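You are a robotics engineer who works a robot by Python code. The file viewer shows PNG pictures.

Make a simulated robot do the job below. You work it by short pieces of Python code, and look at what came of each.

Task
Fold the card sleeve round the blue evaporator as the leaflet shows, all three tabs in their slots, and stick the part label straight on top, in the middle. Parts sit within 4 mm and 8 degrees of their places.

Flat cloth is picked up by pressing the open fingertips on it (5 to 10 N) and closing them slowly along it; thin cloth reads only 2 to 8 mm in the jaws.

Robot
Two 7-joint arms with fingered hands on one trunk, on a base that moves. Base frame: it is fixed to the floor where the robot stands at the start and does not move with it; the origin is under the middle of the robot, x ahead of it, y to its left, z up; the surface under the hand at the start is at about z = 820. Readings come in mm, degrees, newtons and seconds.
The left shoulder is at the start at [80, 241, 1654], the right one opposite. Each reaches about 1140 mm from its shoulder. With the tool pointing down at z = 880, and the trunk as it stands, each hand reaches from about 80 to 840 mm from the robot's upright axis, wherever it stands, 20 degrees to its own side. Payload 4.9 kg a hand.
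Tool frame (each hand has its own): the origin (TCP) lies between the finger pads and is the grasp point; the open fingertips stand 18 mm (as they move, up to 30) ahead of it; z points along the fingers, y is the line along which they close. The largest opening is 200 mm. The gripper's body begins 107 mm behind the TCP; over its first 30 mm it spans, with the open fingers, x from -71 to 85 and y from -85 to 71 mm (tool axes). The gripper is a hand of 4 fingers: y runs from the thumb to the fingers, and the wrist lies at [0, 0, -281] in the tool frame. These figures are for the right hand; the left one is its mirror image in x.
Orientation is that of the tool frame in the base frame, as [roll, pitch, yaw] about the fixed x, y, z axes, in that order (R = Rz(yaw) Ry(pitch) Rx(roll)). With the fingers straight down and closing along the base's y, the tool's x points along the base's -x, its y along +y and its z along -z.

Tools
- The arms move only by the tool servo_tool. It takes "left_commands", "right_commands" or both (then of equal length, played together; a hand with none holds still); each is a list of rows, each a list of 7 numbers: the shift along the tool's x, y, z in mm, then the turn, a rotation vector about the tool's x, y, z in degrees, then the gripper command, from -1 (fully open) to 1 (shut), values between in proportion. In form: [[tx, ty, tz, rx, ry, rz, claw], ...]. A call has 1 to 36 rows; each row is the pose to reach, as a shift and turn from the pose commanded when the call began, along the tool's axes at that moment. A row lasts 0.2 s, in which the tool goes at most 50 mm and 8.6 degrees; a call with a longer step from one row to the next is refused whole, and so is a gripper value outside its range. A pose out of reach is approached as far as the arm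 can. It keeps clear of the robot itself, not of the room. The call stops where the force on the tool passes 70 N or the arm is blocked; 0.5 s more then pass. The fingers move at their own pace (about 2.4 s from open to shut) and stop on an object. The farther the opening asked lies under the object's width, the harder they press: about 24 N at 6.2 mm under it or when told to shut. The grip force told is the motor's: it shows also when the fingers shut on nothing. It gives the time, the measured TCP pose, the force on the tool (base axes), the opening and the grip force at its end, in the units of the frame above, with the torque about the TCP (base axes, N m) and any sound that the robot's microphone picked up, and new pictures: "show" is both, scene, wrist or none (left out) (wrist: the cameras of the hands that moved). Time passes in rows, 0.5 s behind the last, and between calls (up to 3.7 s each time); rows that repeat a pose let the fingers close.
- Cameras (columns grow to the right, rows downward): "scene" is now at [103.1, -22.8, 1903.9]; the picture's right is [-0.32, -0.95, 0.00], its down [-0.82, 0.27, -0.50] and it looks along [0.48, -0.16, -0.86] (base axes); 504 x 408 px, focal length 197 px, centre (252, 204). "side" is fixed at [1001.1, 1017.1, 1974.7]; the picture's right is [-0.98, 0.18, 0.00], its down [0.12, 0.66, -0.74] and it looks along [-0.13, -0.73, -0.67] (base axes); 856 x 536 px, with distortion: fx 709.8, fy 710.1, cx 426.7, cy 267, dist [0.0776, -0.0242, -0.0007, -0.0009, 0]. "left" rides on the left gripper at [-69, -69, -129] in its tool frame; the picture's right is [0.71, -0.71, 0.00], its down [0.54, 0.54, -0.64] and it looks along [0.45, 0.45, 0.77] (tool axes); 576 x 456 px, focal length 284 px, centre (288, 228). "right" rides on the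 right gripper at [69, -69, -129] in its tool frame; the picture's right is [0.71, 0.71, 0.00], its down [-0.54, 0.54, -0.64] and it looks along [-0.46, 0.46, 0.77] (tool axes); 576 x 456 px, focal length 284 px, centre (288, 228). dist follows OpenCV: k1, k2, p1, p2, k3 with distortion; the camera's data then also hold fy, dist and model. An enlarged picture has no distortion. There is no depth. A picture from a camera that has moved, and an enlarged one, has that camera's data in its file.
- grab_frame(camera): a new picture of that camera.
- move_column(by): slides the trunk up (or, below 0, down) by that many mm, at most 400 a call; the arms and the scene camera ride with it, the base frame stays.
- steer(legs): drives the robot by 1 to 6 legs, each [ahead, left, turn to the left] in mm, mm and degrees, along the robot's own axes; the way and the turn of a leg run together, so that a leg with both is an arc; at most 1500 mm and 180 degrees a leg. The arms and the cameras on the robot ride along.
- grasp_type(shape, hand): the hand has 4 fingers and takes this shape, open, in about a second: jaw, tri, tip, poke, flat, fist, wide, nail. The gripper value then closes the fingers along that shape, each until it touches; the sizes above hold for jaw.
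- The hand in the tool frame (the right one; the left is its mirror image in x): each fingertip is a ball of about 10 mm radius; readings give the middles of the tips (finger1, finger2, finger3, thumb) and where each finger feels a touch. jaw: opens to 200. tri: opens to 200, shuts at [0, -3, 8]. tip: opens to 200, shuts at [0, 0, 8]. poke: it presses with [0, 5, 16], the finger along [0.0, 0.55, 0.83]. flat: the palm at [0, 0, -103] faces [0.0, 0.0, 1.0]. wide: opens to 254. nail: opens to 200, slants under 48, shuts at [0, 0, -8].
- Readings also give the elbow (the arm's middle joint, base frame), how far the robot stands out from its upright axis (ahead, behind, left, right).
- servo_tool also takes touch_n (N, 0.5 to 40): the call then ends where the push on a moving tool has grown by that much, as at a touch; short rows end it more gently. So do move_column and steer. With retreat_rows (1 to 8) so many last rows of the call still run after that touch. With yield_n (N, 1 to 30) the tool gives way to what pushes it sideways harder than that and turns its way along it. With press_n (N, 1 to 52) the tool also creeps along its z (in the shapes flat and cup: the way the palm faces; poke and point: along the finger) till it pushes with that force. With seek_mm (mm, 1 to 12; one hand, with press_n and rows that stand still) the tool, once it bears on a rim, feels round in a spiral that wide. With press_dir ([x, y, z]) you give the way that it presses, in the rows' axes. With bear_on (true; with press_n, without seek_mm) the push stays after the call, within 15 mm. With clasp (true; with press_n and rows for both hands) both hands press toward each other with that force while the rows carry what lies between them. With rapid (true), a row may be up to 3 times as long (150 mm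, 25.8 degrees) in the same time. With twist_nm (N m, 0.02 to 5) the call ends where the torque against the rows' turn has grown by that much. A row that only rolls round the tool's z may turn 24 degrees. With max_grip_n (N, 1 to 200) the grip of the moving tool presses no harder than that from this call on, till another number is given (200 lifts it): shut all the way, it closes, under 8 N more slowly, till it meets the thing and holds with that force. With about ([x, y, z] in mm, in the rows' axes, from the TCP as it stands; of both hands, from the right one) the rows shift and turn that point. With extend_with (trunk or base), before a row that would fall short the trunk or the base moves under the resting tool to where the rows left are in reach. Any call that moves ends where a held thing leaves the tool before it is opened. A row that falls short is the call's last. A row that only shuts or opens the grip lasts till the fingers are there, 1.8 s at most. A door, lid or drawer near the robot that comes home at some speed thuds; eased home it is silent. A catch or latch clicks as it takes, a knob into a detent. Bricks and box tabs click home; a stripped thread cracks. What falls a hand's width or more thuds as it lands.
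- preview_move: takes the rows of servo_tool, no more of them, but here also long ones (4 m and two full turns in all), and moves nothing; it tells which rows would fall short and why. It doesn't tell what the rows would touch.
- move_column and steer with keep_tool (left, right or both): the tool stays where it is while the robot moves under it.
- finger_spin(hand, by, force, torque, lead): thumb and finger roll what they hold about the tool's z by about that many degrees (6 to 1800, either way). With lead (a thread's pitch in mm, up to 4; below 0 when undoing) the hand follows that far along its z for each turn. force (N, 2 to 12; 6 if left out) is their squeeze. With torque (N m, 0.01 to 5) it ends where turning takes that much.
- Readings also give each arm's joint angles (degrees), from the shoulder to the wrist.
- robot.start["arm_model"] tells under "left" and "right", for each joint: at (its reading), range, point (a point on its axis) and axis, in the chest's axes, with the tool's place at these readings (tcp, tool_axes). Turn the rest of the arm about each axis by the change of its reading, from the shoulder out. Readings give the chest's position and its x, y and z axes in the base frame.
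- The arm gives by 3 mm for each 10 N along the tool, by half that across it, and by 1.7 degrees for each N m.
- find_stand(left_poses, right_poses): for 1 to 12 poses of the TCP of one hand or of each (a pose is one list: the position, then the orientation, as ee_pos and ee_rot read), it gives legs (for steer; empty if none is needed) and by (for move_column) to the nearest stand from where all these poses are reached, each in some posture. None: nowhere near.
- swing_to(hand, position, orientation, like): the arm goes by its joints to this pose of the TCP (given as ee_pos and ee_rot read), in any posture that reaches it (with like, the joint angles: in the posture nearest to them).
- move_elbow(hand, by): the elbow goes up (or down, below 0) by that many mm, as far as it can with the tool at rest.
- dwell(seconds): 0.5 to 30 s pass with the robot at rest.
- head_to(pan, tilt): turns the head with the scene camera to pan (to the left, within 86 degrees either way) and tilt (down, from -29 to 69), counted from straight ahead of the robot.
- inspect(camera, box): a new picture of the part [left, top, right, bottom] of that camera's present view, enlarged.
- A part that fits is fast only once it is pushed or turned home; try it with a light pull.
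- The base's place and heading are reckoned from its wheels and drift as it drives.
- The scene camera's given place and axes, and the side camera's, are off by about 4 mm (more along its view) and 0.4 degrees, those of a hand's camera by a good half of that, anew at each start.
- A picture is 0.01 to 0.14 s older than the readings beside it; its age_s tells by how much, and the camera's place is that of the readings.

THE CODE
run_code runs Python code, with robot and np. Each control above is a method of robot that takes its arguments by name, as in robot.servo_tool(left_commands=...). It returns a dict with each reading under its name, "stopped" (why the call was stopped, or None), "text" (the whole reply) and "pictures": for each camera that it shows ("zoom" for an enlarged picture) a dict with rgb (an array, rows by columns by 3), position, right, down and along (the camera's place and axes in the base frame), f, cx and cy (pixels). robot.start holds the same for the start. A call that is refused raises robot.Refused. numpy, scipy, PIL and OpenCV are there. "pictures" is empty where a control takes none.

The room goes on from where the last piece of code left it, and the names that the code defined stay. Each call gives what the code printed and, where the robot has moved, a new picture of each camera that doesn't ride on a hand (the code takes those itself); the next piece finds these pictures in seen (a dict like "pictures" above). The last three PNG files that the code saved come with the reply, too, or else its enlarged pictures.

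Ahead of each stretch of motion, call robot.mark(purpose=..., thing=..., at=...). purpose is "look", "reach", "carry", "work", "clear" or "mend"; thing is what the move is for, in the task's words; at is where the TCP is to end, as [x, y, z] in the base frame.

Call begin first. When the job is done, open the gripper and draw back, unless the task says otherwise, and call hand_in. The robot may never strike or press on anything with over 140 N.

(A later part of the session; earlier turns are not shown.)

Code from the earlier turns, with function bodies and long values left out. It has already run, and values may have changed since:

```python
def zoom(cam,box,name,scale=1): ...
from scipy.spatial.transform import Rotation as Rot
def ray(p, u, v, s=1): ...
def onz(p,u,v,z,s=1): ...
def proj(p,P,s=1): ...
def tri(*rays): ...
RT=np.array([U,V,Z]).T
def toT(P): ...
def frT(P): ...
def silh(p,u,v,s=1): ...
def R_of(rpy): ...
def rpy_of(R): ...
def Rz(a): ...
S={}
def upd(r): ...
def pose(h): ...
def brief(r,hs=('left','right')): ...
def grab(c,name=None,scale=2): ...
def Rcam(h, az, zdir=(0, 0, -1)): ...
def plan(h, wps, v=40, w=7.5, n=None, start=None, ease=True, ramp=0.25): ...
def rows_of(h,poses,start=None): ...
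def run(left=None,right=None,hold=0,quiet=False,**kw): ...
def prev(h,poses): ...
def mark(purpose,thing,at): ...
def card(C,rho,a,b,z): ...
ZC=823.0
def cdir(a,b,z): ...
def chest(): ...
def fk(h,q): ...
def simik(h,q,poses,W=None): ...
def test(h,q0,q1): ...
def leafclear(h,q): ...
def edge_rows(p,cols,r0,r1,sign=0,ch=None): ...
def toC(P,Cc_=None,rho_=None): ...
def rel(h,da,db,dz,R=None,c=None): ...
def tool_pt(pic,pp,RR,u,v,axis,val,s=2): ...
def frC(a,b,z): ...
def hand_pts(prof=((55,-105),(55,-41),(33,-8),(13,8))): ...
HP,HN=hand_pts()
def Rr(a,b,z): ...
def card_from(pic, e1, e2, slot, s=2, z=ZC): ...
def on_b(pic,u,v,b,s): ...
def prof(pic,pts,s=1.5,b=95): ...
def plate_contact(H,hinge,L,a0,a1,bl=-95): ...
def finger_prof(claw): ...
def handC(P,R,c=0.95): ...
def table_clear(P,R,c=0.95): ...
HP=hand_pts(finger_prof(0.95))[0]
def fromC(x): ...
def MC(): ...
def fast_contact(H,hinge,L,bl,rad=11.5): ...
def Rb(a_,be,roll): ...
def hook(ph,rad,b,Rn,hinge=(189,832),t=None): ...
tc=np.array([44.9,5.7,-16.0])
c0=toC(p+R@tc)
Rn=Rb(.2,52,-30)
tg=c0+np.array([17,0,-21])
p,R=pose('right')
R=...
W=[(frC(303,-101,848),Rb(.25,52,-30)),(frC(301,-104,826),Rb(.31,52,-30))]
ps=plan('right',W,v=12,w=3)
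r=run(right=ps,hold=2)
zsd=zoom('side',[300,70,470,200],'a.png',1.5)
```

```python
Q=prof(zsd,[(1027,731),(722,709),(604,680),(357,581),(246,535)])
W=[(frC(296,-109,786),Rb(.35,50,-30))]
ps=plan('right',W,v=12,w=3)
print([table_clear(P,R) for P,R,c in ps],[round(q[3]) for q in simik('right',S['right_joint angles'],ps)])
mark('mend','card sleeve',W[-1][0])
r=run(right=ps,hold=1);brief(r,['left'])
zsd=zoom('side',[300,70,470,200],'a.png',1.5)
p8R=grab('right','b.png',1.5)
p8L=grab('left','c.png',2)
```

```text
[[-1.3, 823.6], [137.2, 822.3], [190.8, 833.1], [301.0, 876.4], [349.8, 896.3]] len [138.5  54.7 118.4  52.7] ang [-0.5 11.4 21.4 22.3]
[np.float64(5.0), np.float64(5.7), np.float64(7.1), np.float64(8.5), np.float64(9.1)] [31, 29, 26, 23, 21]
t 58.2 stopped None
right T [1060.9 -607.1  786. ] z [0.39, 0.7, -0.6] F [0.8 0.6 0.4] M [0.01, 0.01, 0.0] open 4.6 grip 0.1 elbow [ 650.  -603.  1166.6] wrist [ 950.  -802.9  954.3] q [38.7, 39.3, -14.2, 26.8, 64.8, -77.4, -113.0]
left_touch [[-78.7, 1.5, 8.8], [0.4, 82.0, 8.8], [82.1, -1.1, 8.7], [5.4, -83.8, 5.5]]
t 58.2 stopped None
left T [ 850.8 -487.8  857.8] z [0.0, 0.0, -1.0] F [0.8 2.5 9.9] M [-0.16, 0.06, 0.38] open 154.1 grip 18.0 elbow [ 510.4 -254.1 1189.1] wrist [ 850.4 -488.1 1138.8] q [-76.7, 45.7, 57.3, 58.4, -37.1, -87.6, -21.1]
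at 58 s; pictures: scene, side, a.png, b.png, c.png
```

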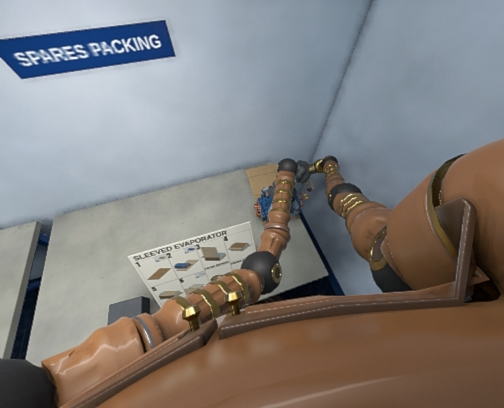

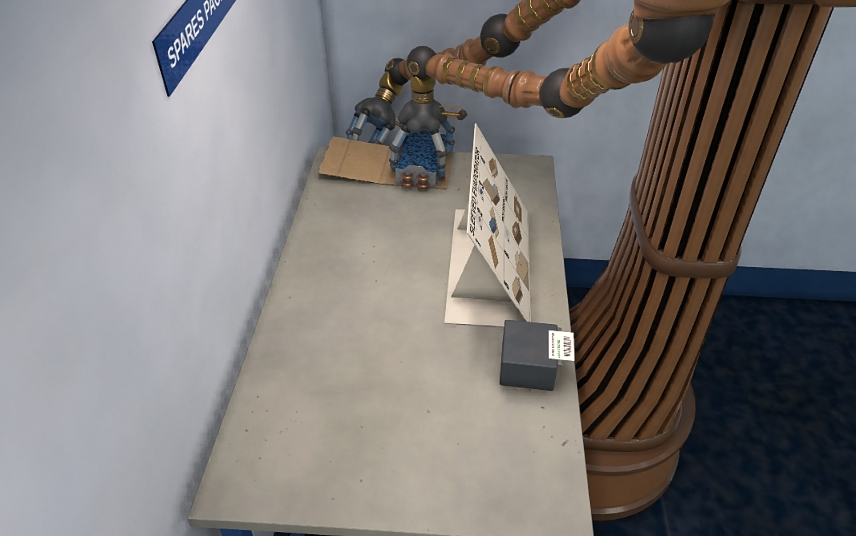

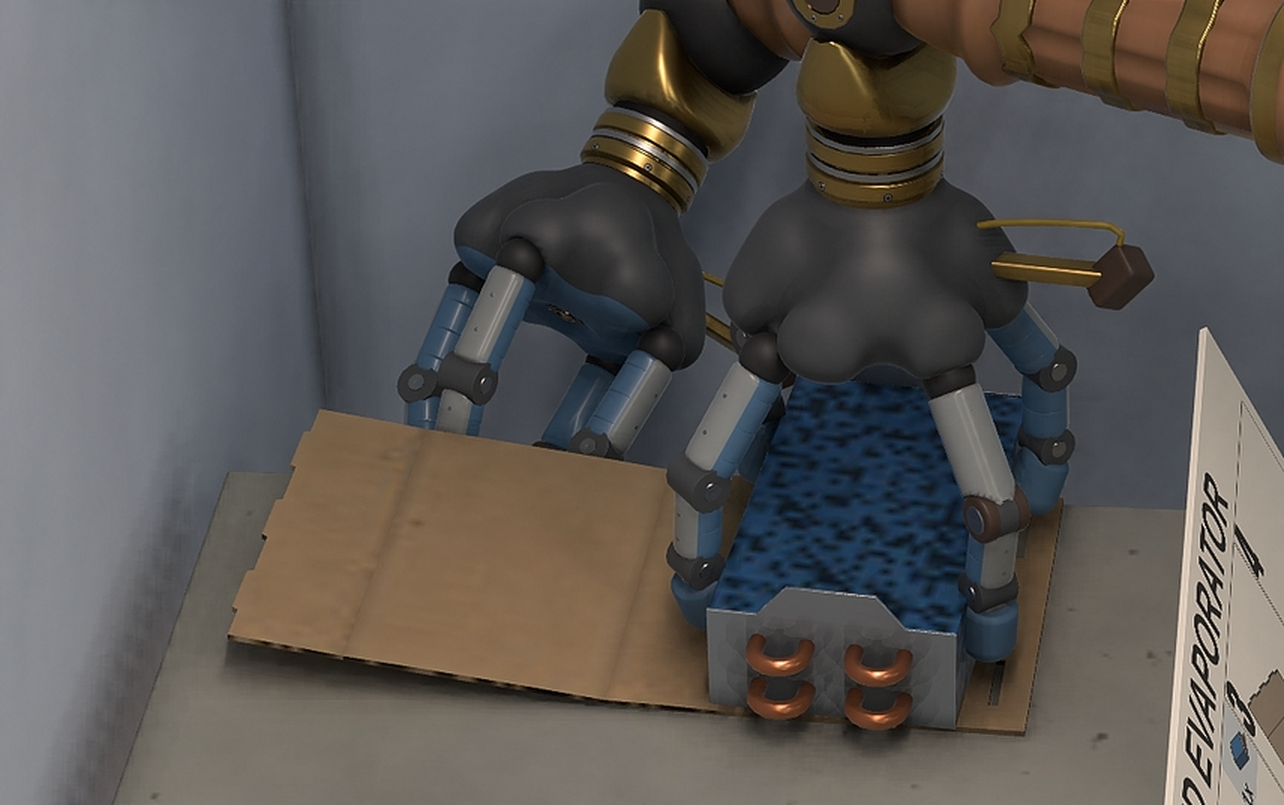

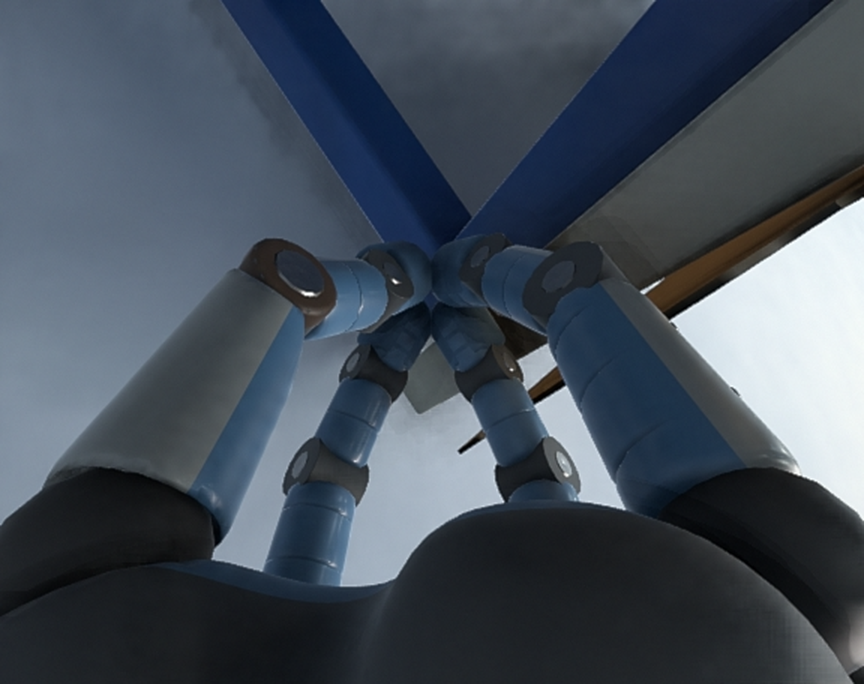

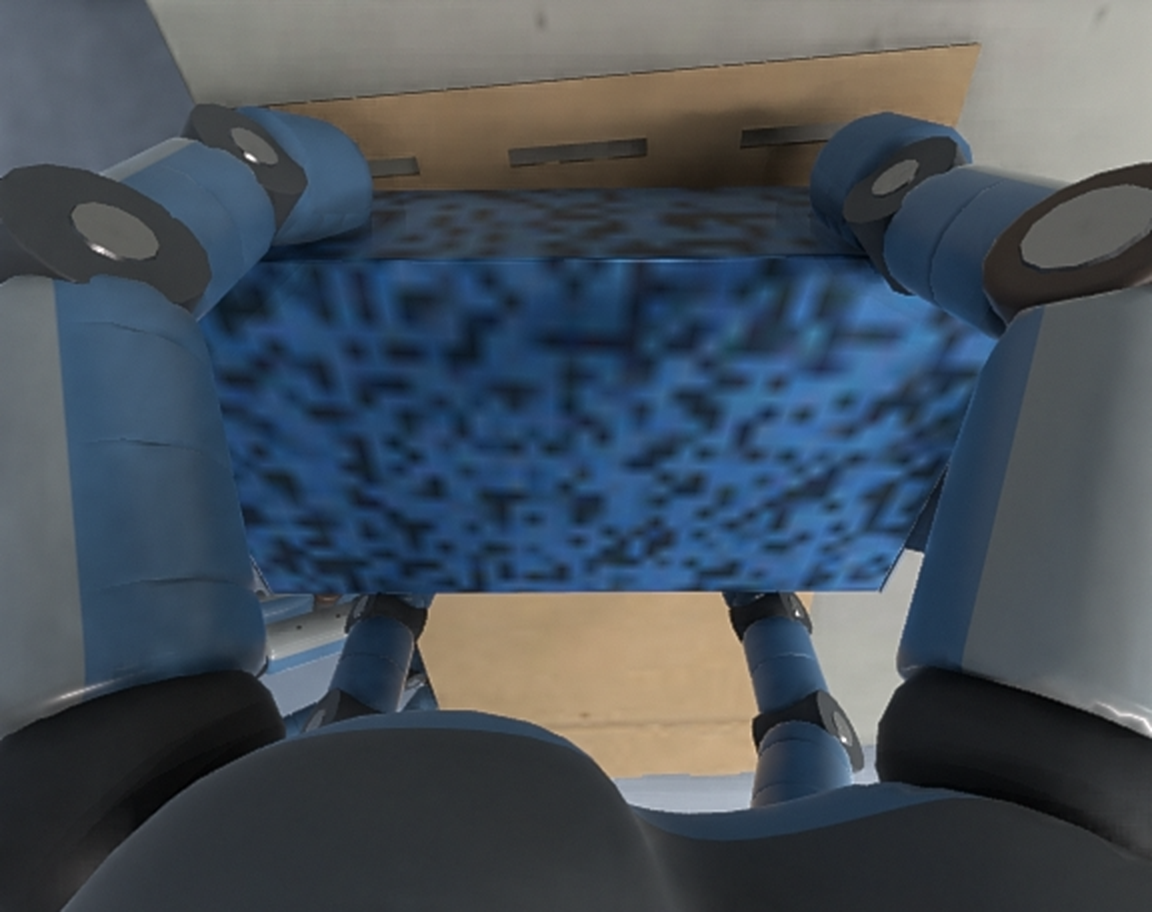

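```python
Cn,rn=card_from(p8L,(290,104),(979,43),[(510,157),(647,147)]);print(Cn,rn)
Cc,rho=Cn,rn
p,R=pose('left');print('tcp',toC(p),'heading',np.degrees(np.arctan2(*(RT.T@R@np.array([1,1,0]))[[1,0]])))
print('evap front',[toC(onz(p8L,u,v,823.3,2)) for u,v in[(380,190),(800,187)]],'far top corners',toC(onz(p8L,269,592,874,2)),toC(onz(p8L,882,591,874,2)))
```

```text
[ 839.2 -482.7  823. ] -3.076935951291377
tcp [ 78.1  -4.4 857.8] heading -7.30004363325345
evap front [array([ 21.2, -54.2, 823.3]), array([ 28.9,  59.3, 823.3])] far top corners [ 127.2 -109.7  874. ] [141.9  90.6 874. ]
at 58 s; pictures: none, as the robot has not moved
```

```python
p,R=pose('left')
W=[rel('left',0,0,7.5),rel('left',-5.4,6.0,7.5,Rz(4.3)@R)]
mark('mend','blue evaporator',W[-1][0]-[0,0,7])
ps=plan('left',W[:1],n=2)+plan('left',W[1:],n=4,start=(frT(W[0][0]),R))
r=run(left=ps,hold=1)
p9L=grab('left','a.png',2)
zsd=zoom('side',[300,70,470,200],'b.png',1.5)
print(toC(pose('left')[0]))
```

```text
t 60.1 stopped None
left T [ 845.2 -481.5  860. ] z [-0.0, 0.01, -1.0] F [-0.5  0.2 -5.5] M [-0.01, -0.02, 0.01] open 154.6 grip 18.0 elbow [ 499.3 -249.  1184.4] wrist [ 846.  -484.7 1141. ] q [-78.2, 44.8, 58.1, 61.1, -37.0, -89.2, -18.2]
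left_touch [[-78.8, 1.6, 8.3], [0.3, 82.2, 9.0], [82.1, -1.3, 8.6], [4.7, -82.8, 6.1]]
[ 72.1   1.6 860. ]
at 60 s; pictures: scene, side, a.png, b.png
```

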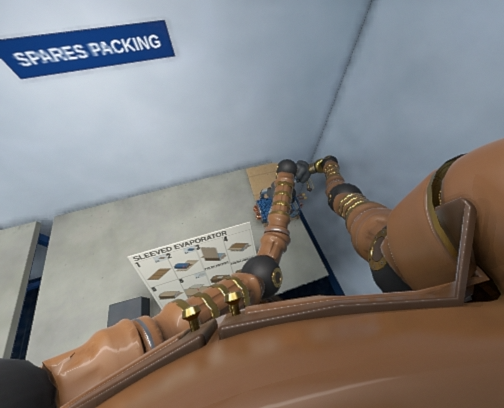

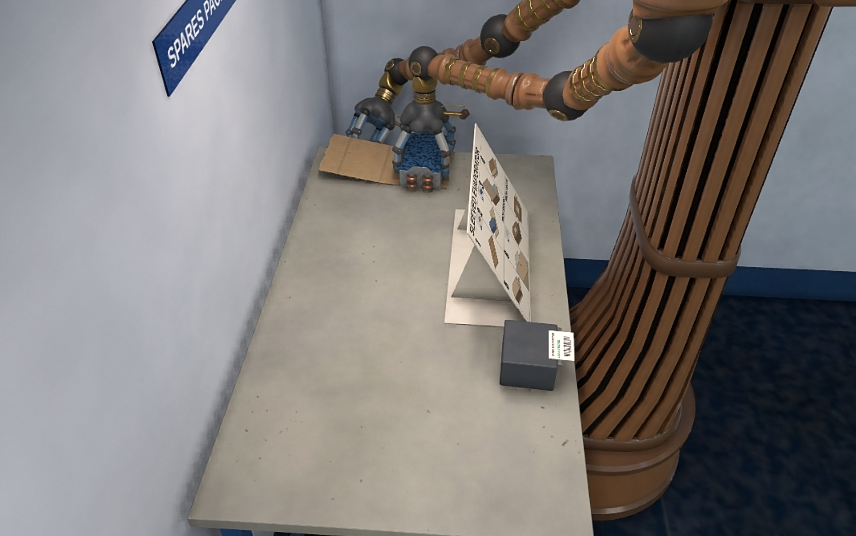

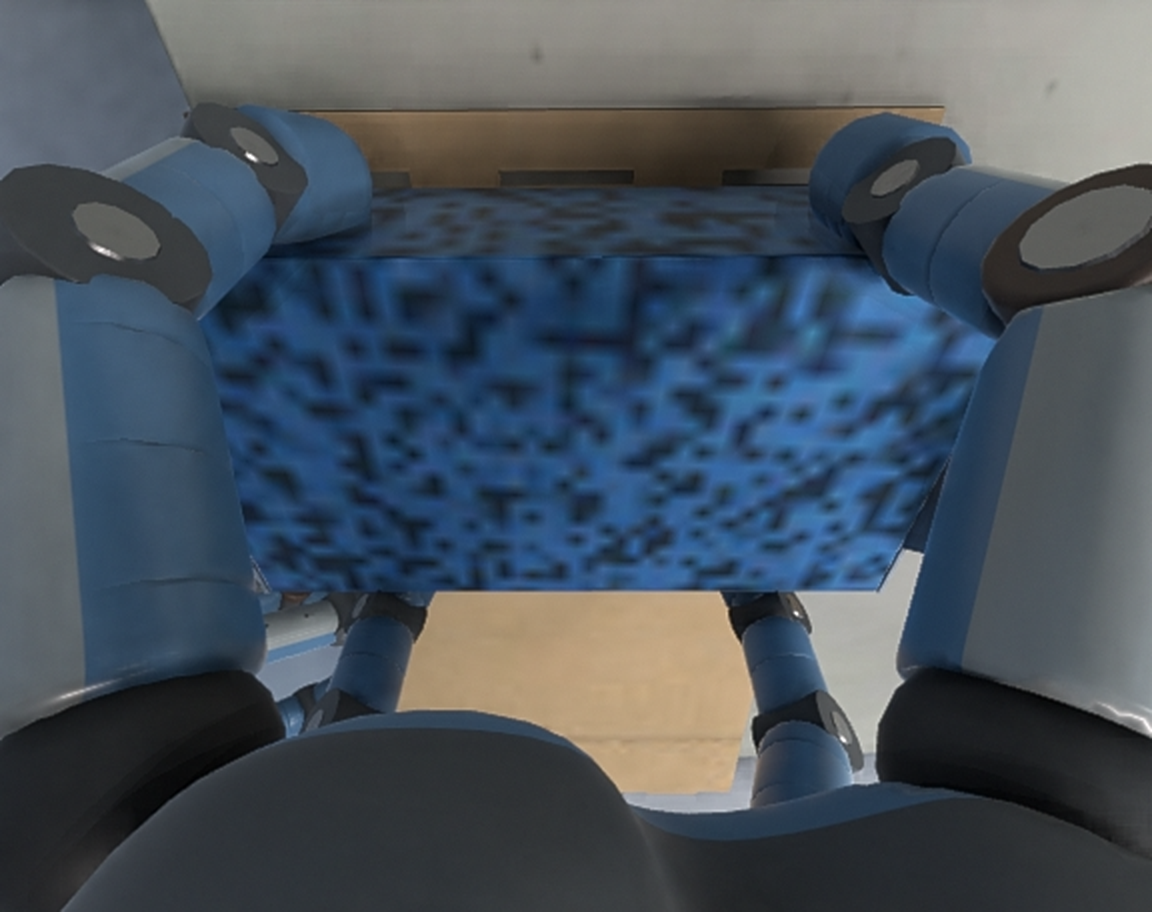

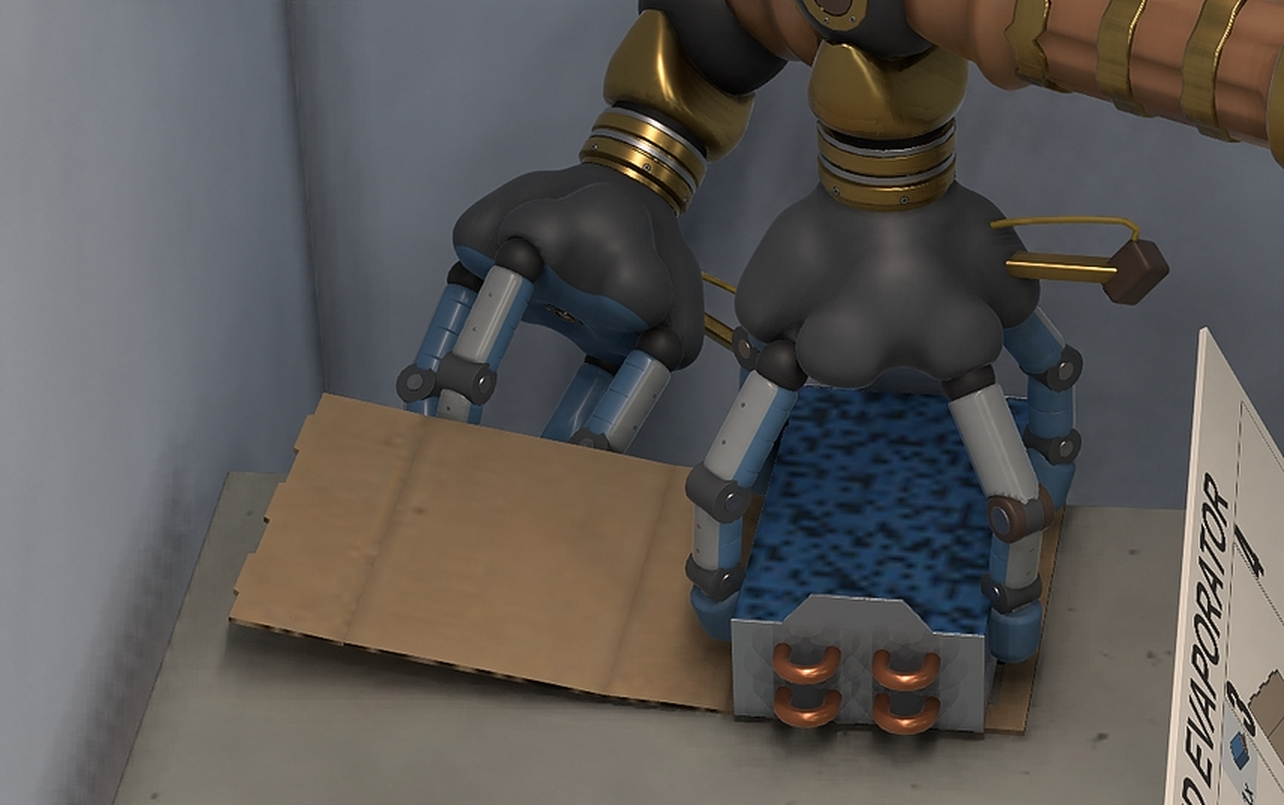

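```python
zL=zoom('left',[170,40,500,130],'a.png',2)
Cn,rn=card_from(p9L,(290,112),(944,107),[(499,178),(634,176)]);print(Cn,rn)
Cc,rho=Cn,rn
print('tcp',toC(pose('left')[0]))
print('evap front',[toC(onz(p9L,u,v,825.6,2)) for u,v in[(420,187.5),(700,186.5)]],'far top corners',toC(onz(p9L,268,591,876.3,2)),toC(onz(p9L,880,590,876.3,2)),'card corner',toC(onz(p9L,944,107,ZC,2)))
Q=prof(zsd,[(1026,730),(722,709),(604,694),(343,642),(230,620)])
zs6=zoom('scene',[245,175,325,240],'b.png',2)
```

```text
[ 838.  -484.2  823. ] -3.4496259336667396
tcp [ 73.2   3.1 860. ]
evap front [array([ 17.4, -39.4, 825.6]), array([ 17.7,  36. , 825.6])] far top corners [124.7 -97.4 876.3] [127.8 100.5 876.3] card corner [  0.   96.1 823. ]
[[-0.4, 823.7], [137.6, 822.1], [191.6, 825.3], [310.7, 842.7], [362.3, 850.0]] len [138.1  54.1 120.4  52.1] ang [-0.6  3.4  8.3  8. ]
at 60 s; pictures: a.png, b.png
```

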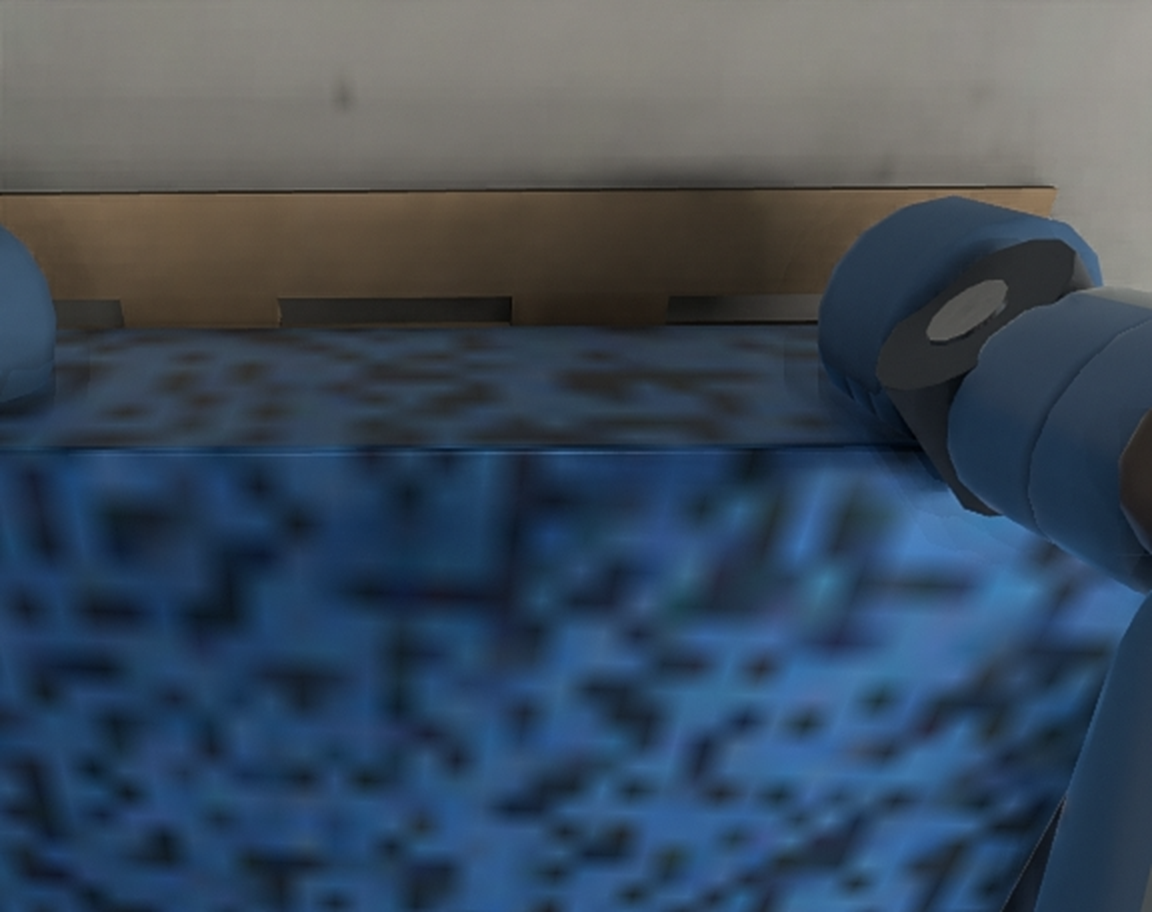

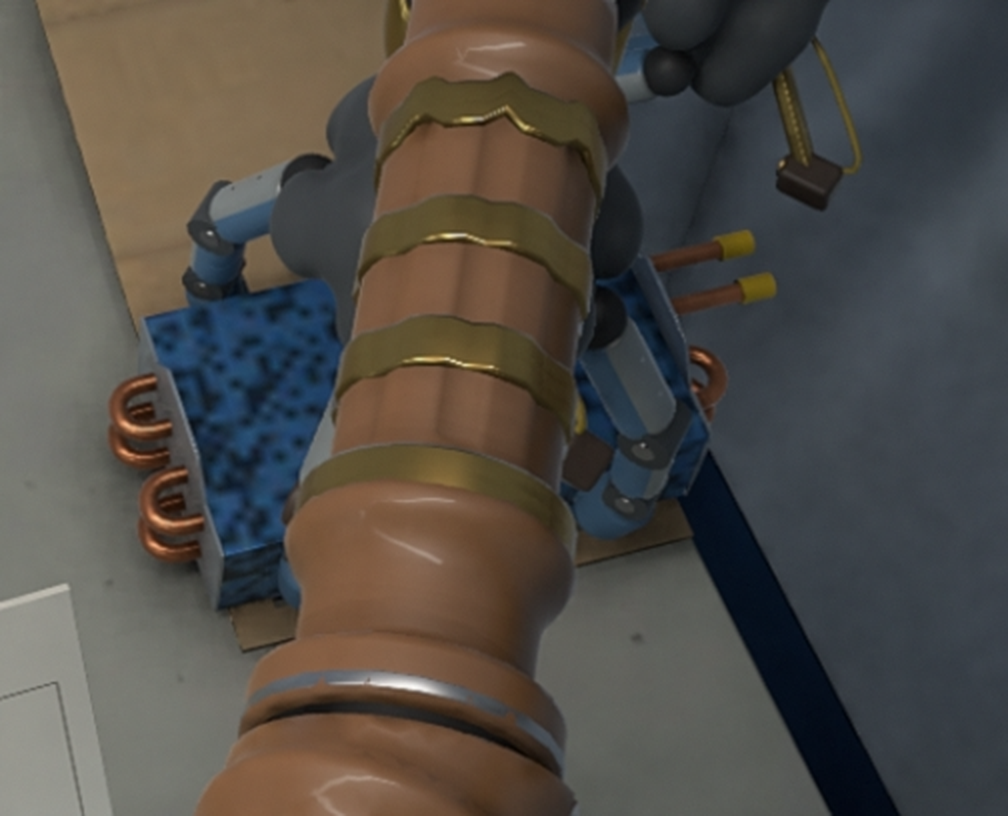

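```python
p,R=pose('left')
Rl=Rot.from_rotvec(MC()@np.array([-0.9,0,0]),degrees=True).as_matrix()@R
r=run(left=plan('left',[rel('left',1.9,-0.8,-1.2,Rl)],n=2),quiet=True)
p,R=pose('left');print(toC(p))
r=run(left=[(p,R,1.0)]*7,press_n=16,bear_on=True)
p9L=grab('left');zL=zoom('left',[170,40,500,130],'a.png',2)
print(toC(pose('left')[0]))
p9R=grab('right','b.png',2)
```

```text
[ 75.    2.6 858.3]
t 62.9 stopped None
left T [ 847.8 -483.2  858. ] z [-0.0, -0.0, -1.0] F [-0.7  1.9 13.4] M [0.24, -0.1, -0.03] open 154.3 grip 17.9 elbow [ 502.9 -247.  1186.6] wrist [ 848.5 -482.6 1139. ] q [-77.8, 44.8, 57.9, 60.5, -36.4, -88.4, -18.3]
left_mean force [-0.06, 1.55, 10.21]
left_touch [[-79.0, 2.0, 9.1], [0.0, 82.4, 8.7], [82.5, -0.6, 8.6], [5.0, -83.3, 6.3]]
right_mean force [0.0, -0.04, -0.01]
[ 75.9   1.5 858. ]
at 63 s; pictures: scene, side, a.png, b.png
```

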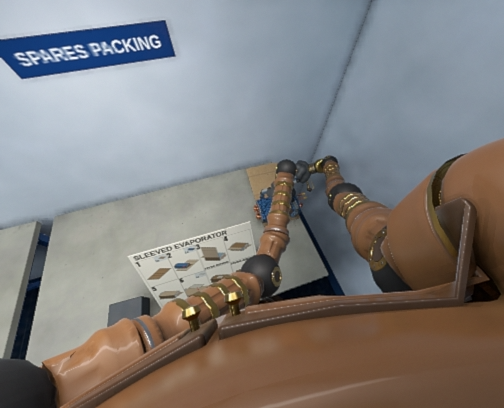

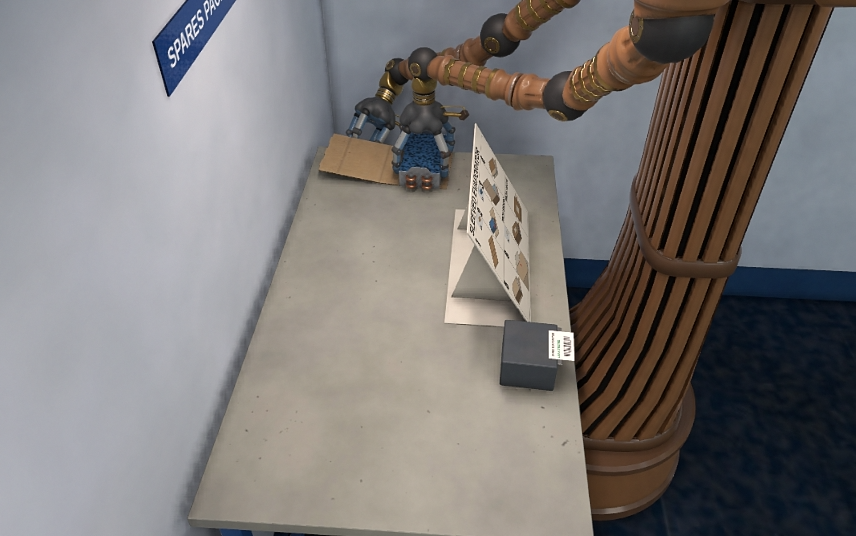

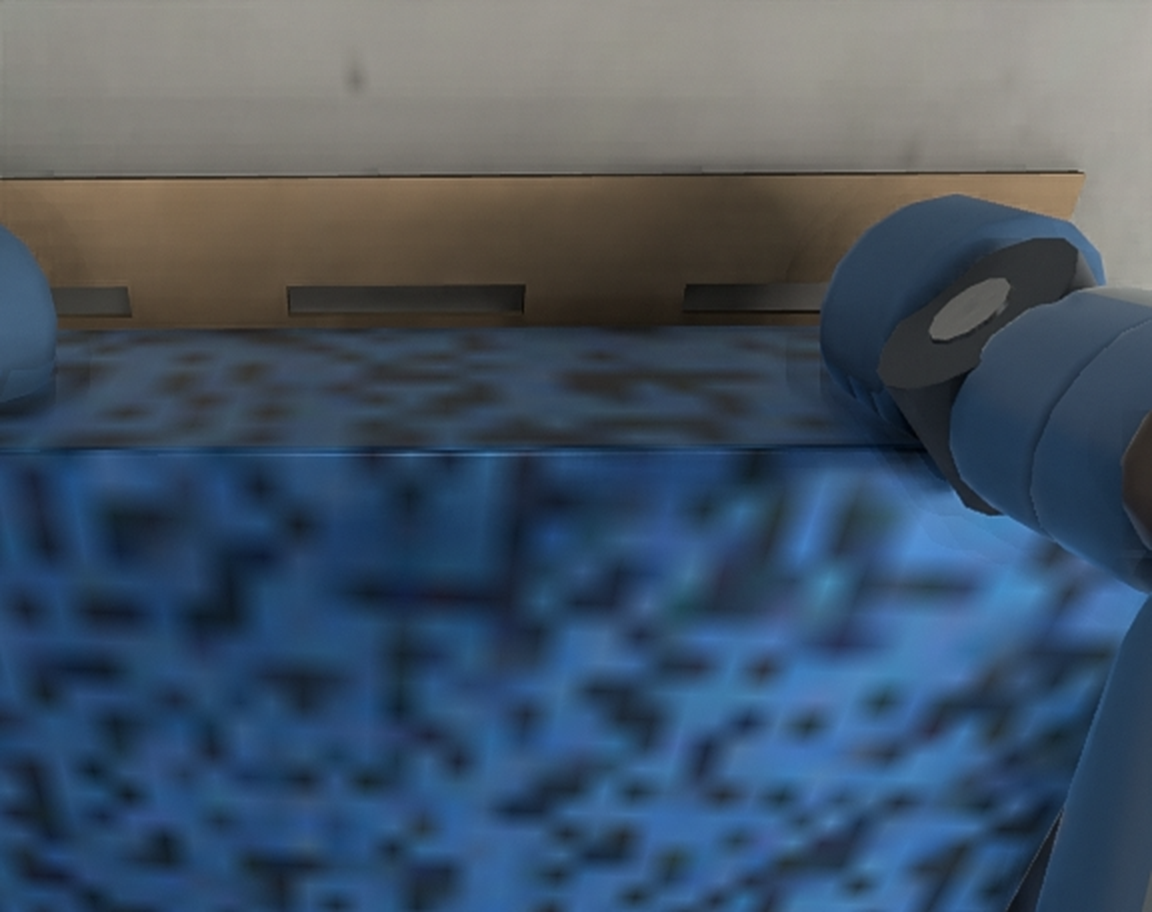

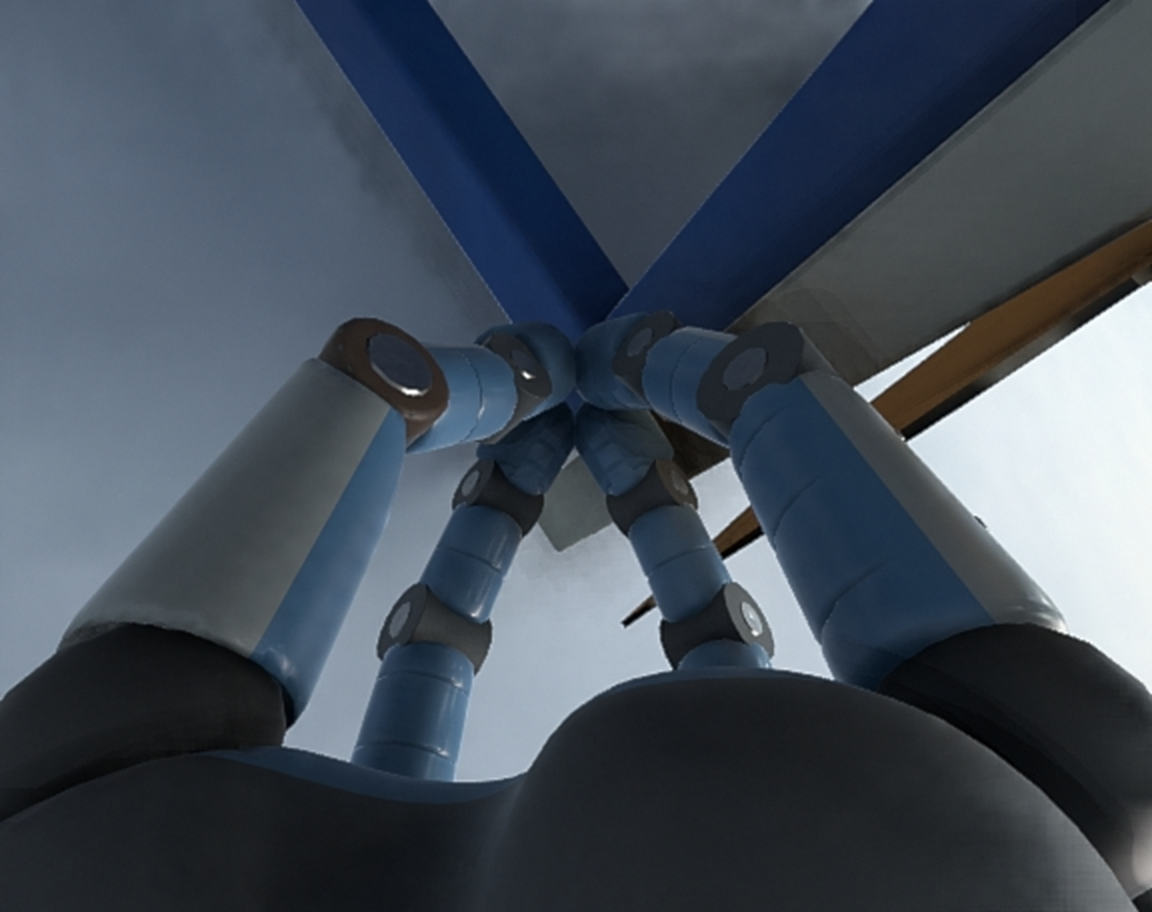

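```python
H1=np.array([135.5,821.5]);LB,LT,LFp=54.5,119.5,55
def ev(t): return np.array([np.cos(np.radians(t)),np.sin(np.radians(t))])
def cardpts(t1,t2,t3=0):
    c2=H1+LB*ev(t1);c3=c2+LT*ev(t1+t2);return c2,c3,c3+LFp*ev(t1+t2+t3)
def split(top):
    t1=min(top/1.72,90);return t1,top-t1
def gap(H,top,rad=10.5,L=LT+LFp):
    t1,t2=split(top);c2=cardpts(t1,t2)[0];e=ev(top);s=np.clip((H[:,[0,2]]-c2)@e,0,L);b=np.clip(H[:,1],-95,95)
    Q=np.c_[c2[0]+s*e[0],b,c2[1]+s*e[1]];D=np.linalg.norm(H-Q,axis=1);i=np.argmin(D);return D[i]-rad,i,s[i],b[i],(Q[i]-H[i])/D[i]
K2=np.array([0,53,-41.])
def place(top,s2,bk,Rn,K=K2):
    t1,t2=split(top);c2=cardpts(t1,t2)[0];P=c2+s2*ev(top);n=ev(top-90);M=MC().T@Rn;H0=HP@M.T
    for off in np.arange(90,-20,-0.5):
        q=P+off*n;T=np.array([q[0],bk,q[1]])-M@K
        g=gap(H0+T,top)
        if g[0]<=0: return T,g
    return None,None
def report(tab):
    W=[]
    for top,s2,bk,o in tab:
        Rn=Rb(*o);T,g=place(top,s2,bk,Rn);n=ev(top+90)
        wedge=np.degrees(np.arctan2(g[4][1],g[4][0]*n[0]+g[4][2]*n[1]))
        print(top,'TCP',T,'contact',HN[g[1]][0],float(HN[g[1]][1]),'s',round(g[2]),'b',round(g[3]),'wedge',round(wedge),'tab',table_clear(fromC(T),Rn))
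        W.append((frC(*T),Rn))
    return W
tab=[(8,105,-90,(.28,38,-45)),(20,105,-90,(.26,39,-48)),(35,105,-89,(.2,43,-56)),(50,105,-88,(.13,48,-65)),(70,105,-86,(.03,48,-78)),(90,105,-80,(-.03,44,-90)),(105,108,-62,(-.05,40,-90)),(120,112,-35,(-.05,36,-90)),(135,118,-5,(-.05,34,-90))]
W=report(tab)
ps=plan('right',W,v=20,w=4)
qs=simik('right',S['right_joint angles'],ps)
for (P,R,c),q in list(zip(ps,qs))[::3]: print(toC(P),q,toT(fk('right',q)[2][5])[1].round())
print('now',toC(pose('right')[0]),table_clear(*pose('right')))
```

```text
8 TCP [ 308.7 -107.5  752.6] contact 2 0.7 s 101 b -95 wedge 44 tab 2.0
20 TCP [ 309.3 -106.7  781.9] contact 2 0.7 s 105 b -95 wedge 46 tab 2.0
35 TCP [ 303.3 -101.   819.3] contact 2 0.7 s 110 b -95 wedge 50 tab -0.8
50 TCP [288.1 -92.9 853.9] contact 2 0.7 s 112 b -95 wedge 30 tab 15.7
70 TCP [256.4 -85.9 890.9] contact 2 0.7 s 116 b -95 wedge 19 tab 47.5
90 TCP [215.5 -77.7 913.3] contact 2 1.0 s 105 b -80 wedge 0 tab 70.2
105 TCP [184.3 -63.2 920.6] contact 1 1.6 s 51 b -95 wedge 24 tab 77.5
120 TCP [161.9 -40.1 929.2] contact 1 1.0 s 74 b -95 wedge 5 tab 86.2
135 TCP [128.  -12.1 931.6] contact 1 2.0 s 65 b -35 wedge 0 tab 88.6
[ 296.8 -108.9  784.9] [  37.1   43.   -13.5   18.9   65.9  -75.3 -116.5] -802.0
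[ 299.7 -108.9  771.7] [  34.1   50.   -12.9    3.6   67.3  -70.9 -126.2] -794.0
[ 304.8 -108.4  756.3] [  37.4   39.8  -20.3   26.4   63.8  -72.8 -118.7] -775.0
[ 308.9 -107.4  754.7] [  34.    45.9  -22.6   15.8   63.3  -67.7 -129.4] -768.0
[ 305.5 -102.9  809.9] [  38.4   42.1  -25.1   31.7   61.7  -79.1 -127.4] -780.0
[289.7 -93.5 851.1] [  39.6   42.9  -25.4   34.2   64.3  -88.1 -135. ] -794.0
[264.9 -87.6 883.5] [  42.5   40.4  -27.7   44.3   63.7  -96.2 -139.7] -791.0
[231.5 -81.6 906.7] [  46.5   36.1  -30.8   57.5   61.3 -102.9 -143.7] -776.0
[183.7 -62.7 920.8] [  51.2   28.9  -34.2   74.7   55.8 -109.1 -140.6] -734.0
[151.4 -30.8 930.4] [  53.1   22.7  -36.5   87.4   50.6 -112.4 -135.4] -683.0
[131.9 -15.  931.5] [  54.2   19.4  -37.4   92.6   48.3 -114.  -134.1] -661.0
now [ 296.6 -108.9  786. ] 9.0
at 63 s; pictures: none, as the robot has not moved
```

```python
tab=[(8,128,-93,(.38,37,-42)),(20,130,-93,(.36,38,-46)),(35,132,-93,(.28,41,-56)),(50,134,-92,(.17,45,-68)),(66,137,-89,(.02,45,-84)),(78,140,-80,(-.12,41,-98)),(84,142,-55,(-.16,36,-104)),(86,144,-10,(-.14,32,-105))]
W=report(tab)
W=[((toT(pose('right')[0])+W[0][0])/2+[0,-2,0],Rb(.38,43,-36))]+W
ps=plan('right',W,v=16,w=4)
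qs=simik('right',S['right_joint angles'],ps)
for (P,R,c),q in list(zip(ps,qs))[::2]: print(toC(P),q,toT(fk('right',q)[2][5])[1].round(),table_clear(P,R))
print(len(ps));print(robot.preview_move(right_commands=rows_of('right',ps[:36]))['text'])
```

```text
8 TCP [ 332.6 -111.8  759.5] contact 2 0.7 s 122 b -95 wedge 65 tab 6.5
20 TCP [ 334.  -111.4  794.2] contact 2 0.7 s 129 b -95 wedge 45 tab 7.6
35 TCP [ 327.1 -108.3  838.5] contact 2 0.7 s 135 b -95 wedge 53 tab 16.6
50 TCP [ 309.3 -100.4  879.4] contact 2 0.8 s 140 b -95 wedge 32 tab 42.1
66 TCP [280.9 -89.6 917.2] contact 2 0.8 s 145 b -95 wedge 16 tab 74.9
78 TCP [251.3 -74.  939.3] contact 2 0.6 s 160 b -95 wedge 8 tab 96.5
84 TCP [234.9 -49.  948. ] contact 2 1.0 s 142 b -55 wedge 0 tab 105.1
86 TCP [230.8  -7.6 952.2] contact 2 1.0 s 144 b -10 wedge 0 tab 109.5
[ 296.9 -109.   785.7] [  37.3   42.4  -13.6   20.1   65.7  -75.6 -115.8] -802.0 9.1
[ 299.7 -109.9  783.7] [  37.3   41.8  -14.    21.7   65.1  -74.9 -116. ] -799.0 9.9
[ 305.5 -111.2  779.5] [  37.3   40.7  -14.9   24.4   63.9  -73.3 -116.6] -793.0 11.3
[ 314.4 -112.3  772.9] [  37.    39.4  -16.    27.5   62.   -70.6 -117.8] -782.0 11.5
[ 329.3 -112.1  761.6] [  34.8   41.8  -17.    23.2   61.   -65.9 -123.1] -768.0 9.1
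[ 333.8 -111.5  778.4] [  36.2   39.5  -19.1   31.3   58.4  -68.3 -121.8] -764.0 7.1
[ 332.8 -110.9  810.3] [  37.7   39.1  -20.3   36.9   57.7  -74.  -122.3] -772.0 9.3
[ 326.4 -108.   841. ] [  38.6   40.   -21.4   39.7   58.2  -80.2 -126.1] -781.0 18.3
[ 316.2 -103.4  866.7] [  39.2   41.2  -22.2   40.7   59.6  -86.  -131.2] -788.0 32.2
[304.5 -98.5 887.5] [  39.7   42.1  -23.4   42.1   60.4  -91.1 -136.3] -791.0 48.9
[292.1 -94.1 904.8] [  40.2   42.4  -24.9   44.4   60.5  -95.7 -140.9] -789.0 63.7
[279.  -88.8 919. ] [  40.6   42.6  -26.6   46.9   60.5  -99.8 -145.6] -783.0 76.5
[264.7 -83.1 930.3] [  41.1   42.5  -28.7   50.2   59.7 -103.7 -149.5] -771.0 87.4
[250.  -72.7 940.2] [  41.5   41.7  -31.    54.7   58.8 -107.3 -152.8] -751.0 97.3
[235.4 -50.3 947.8] [  42.    39.   -33.7   63.3   56.4 -109.9 -152.1] -711.0 104.9
[230.6 -29.7 950.9] [  41.9   36.9  -34.6   68.7   54.8 -110.3 -149.1] -681.0 108.1
[230.1 -15.6 952.1] [  41.4   35.9  -35.2   71.3   53.8 -110.1 -147.3] -662.0 109.3
[230.6  -8.5 952.2] [  41.1   35.5  -35.5   72.3   53.3 -109.9 -146.5] -652.0 109.5
36
every row is in reach
right fingertips at the last pose, as now bent (base frame): [[834.0, -740.0, 939.0], [834.0, -725.0, 950.0], [852.0, -725.0, 949.0], [852.0, -740.0, 939.0]]
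at 63 s; pictures: scene, side
```

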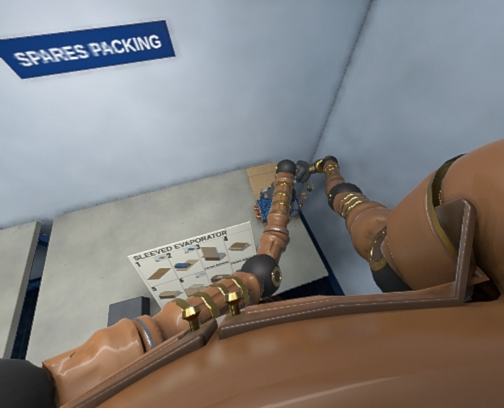

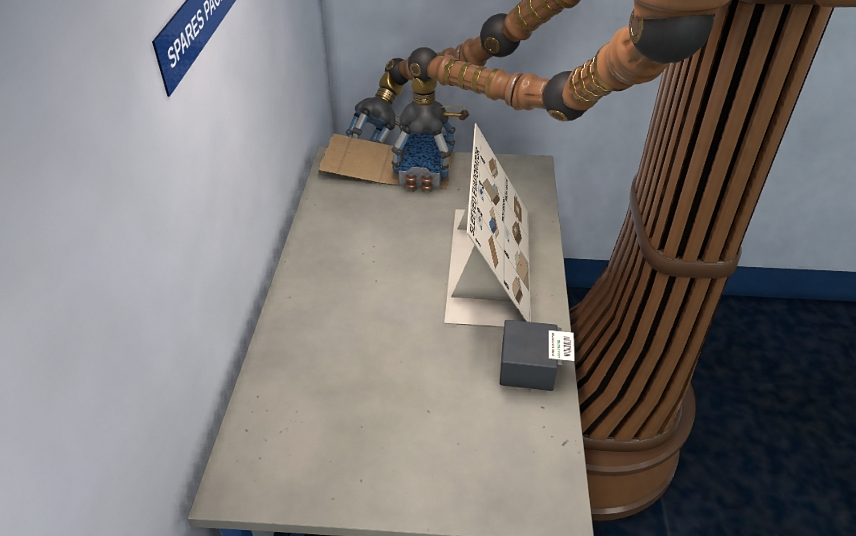

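```python
def byK(k,o,K=K2):
    Rn=Rb(*o);return (toT(fromC(k)-Rn@K),Rn)
p,R=pose('right');print('K now',toC(p+R@K2),'K hook',toC(frT(W[1][0])+W[1][1]@K2))
Wd=[byK((300,-109,838),(.37,44,-36)),byK((310,-107,823),(.38,39,-41)),byK((316,-94,821),(.38,37,-42))]
psd=plan('right',Wd,v=15,w=4)
psl=plan('right',W[2:5],v=17,w=4,start=psd[-1][:2])
for (P,R,c),q in zip(psd+psl,simik('right',S['right_joint angles'],psd+psl)):
    g=gap(handC(P,R),8.5);print(toC(P),'gap',round(g[0],1),'tab',table_clear(P,R),'q4',round(q[3]))
txt=robot.preview_move(right_commands=rows_of('right',psd+psl))['text'];print(txt)
if 'every row is in reach' in txt:
    mark('reach','card sleeve',Wd[-1][0])
    r=run(right=psd)
    p9R=grab('right','a.png',1.5)
    zsd=zoom('side',[300,70,470,200],'b.png',1.5)
```

```text
K now [ 294.9 -109.3  853. ] K hook [319.6 -93.  822.4]
[ 297.3 -109.9  784.8] gap 0.9 tab 9.9 q4 21
[ 299.7 -112.5  781.2] gap 2.2 tab 12.4 q4 23
[ 303.9 -115.7  776.1] gap 3.3 tab 15.5 q4 24
[ 308.6 -118.8  770.7] gap 4.4 tab 17.7 q4 25
[ 314.8 -122.5  764. ] gap 9.3 tab 20.2 q4 22
[ 321.8 -123.4  759.3] gap 11.3 tab 20.1 q4 22
[ 327.5 -115.9  758.1] gap 4.7 tab 10.8 q4 26
[ 329.  -112.8  758. ] gap 1.8 tab 7.2 q4 27
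[ 329.8 -112.6  761. ] gap 0.2 tab 7.2 q4 28
[ 331.7 -112.1  770. ] gap -5.0 tab 7.2 q4 30
[ 333.7 -111.5  785.1] gap -10.4 tab 7.4 q4 34
[ 333.7 -111.3  802. ] gap -9.7 tab 8.4 q4 36
[ 331.4 -110.3  818.7] gap -9.8 tab 9.9 q4 38
[ 328.  -108.7  834.8] gap -9.8 tab 14.3 q4 39
[ 324.2 -107.   848.7] gap -6.2 tab 21.3 q4 40
[ 319.3 -104.8  861.5] gap -1.5 tab 28.8 q4 40
[ 314.  -102.5  871.9] gap 6.5 tab 36.3 q4 41
[ 310.5 -101.   877.6] gap 10.7 tab 40.7 q4 41
[ 309.3 -100.4  879.4] gap 12.3 tab 42.1 q4 41
every row is in reach
right fingertips at the last pose, as now bent (base frame): [[881.0, -843.0, 868.0], [890.0, -835.0, 882.0], [904.0, -846.0, 878.0], [895.0, -855.0, 865.0]]
t 65.8 stopped None
right T [1094.2 -611.5  758. ] z [0.41, 0.53, -0.74] F [ 0.1 -0.8  0. ] M [0.03, -0.03, -0.03] open 4.6 grip 0.1 elbow [ 640.  -591.5 1157.5] wrist [ 977.7 -760.4  965.9] q [38.0, 37.4, -22.2, 33.2, 60.1, -66.2, -119.8]
left_touch [[-79.4, 1.7, 8.7], [0.4, 81.5, 9.1], [81.8, -0.9, 9.5], [4.5, -83.8, 6.2]]
at 66 s; pictures: scene, side, a.png, b.png
```

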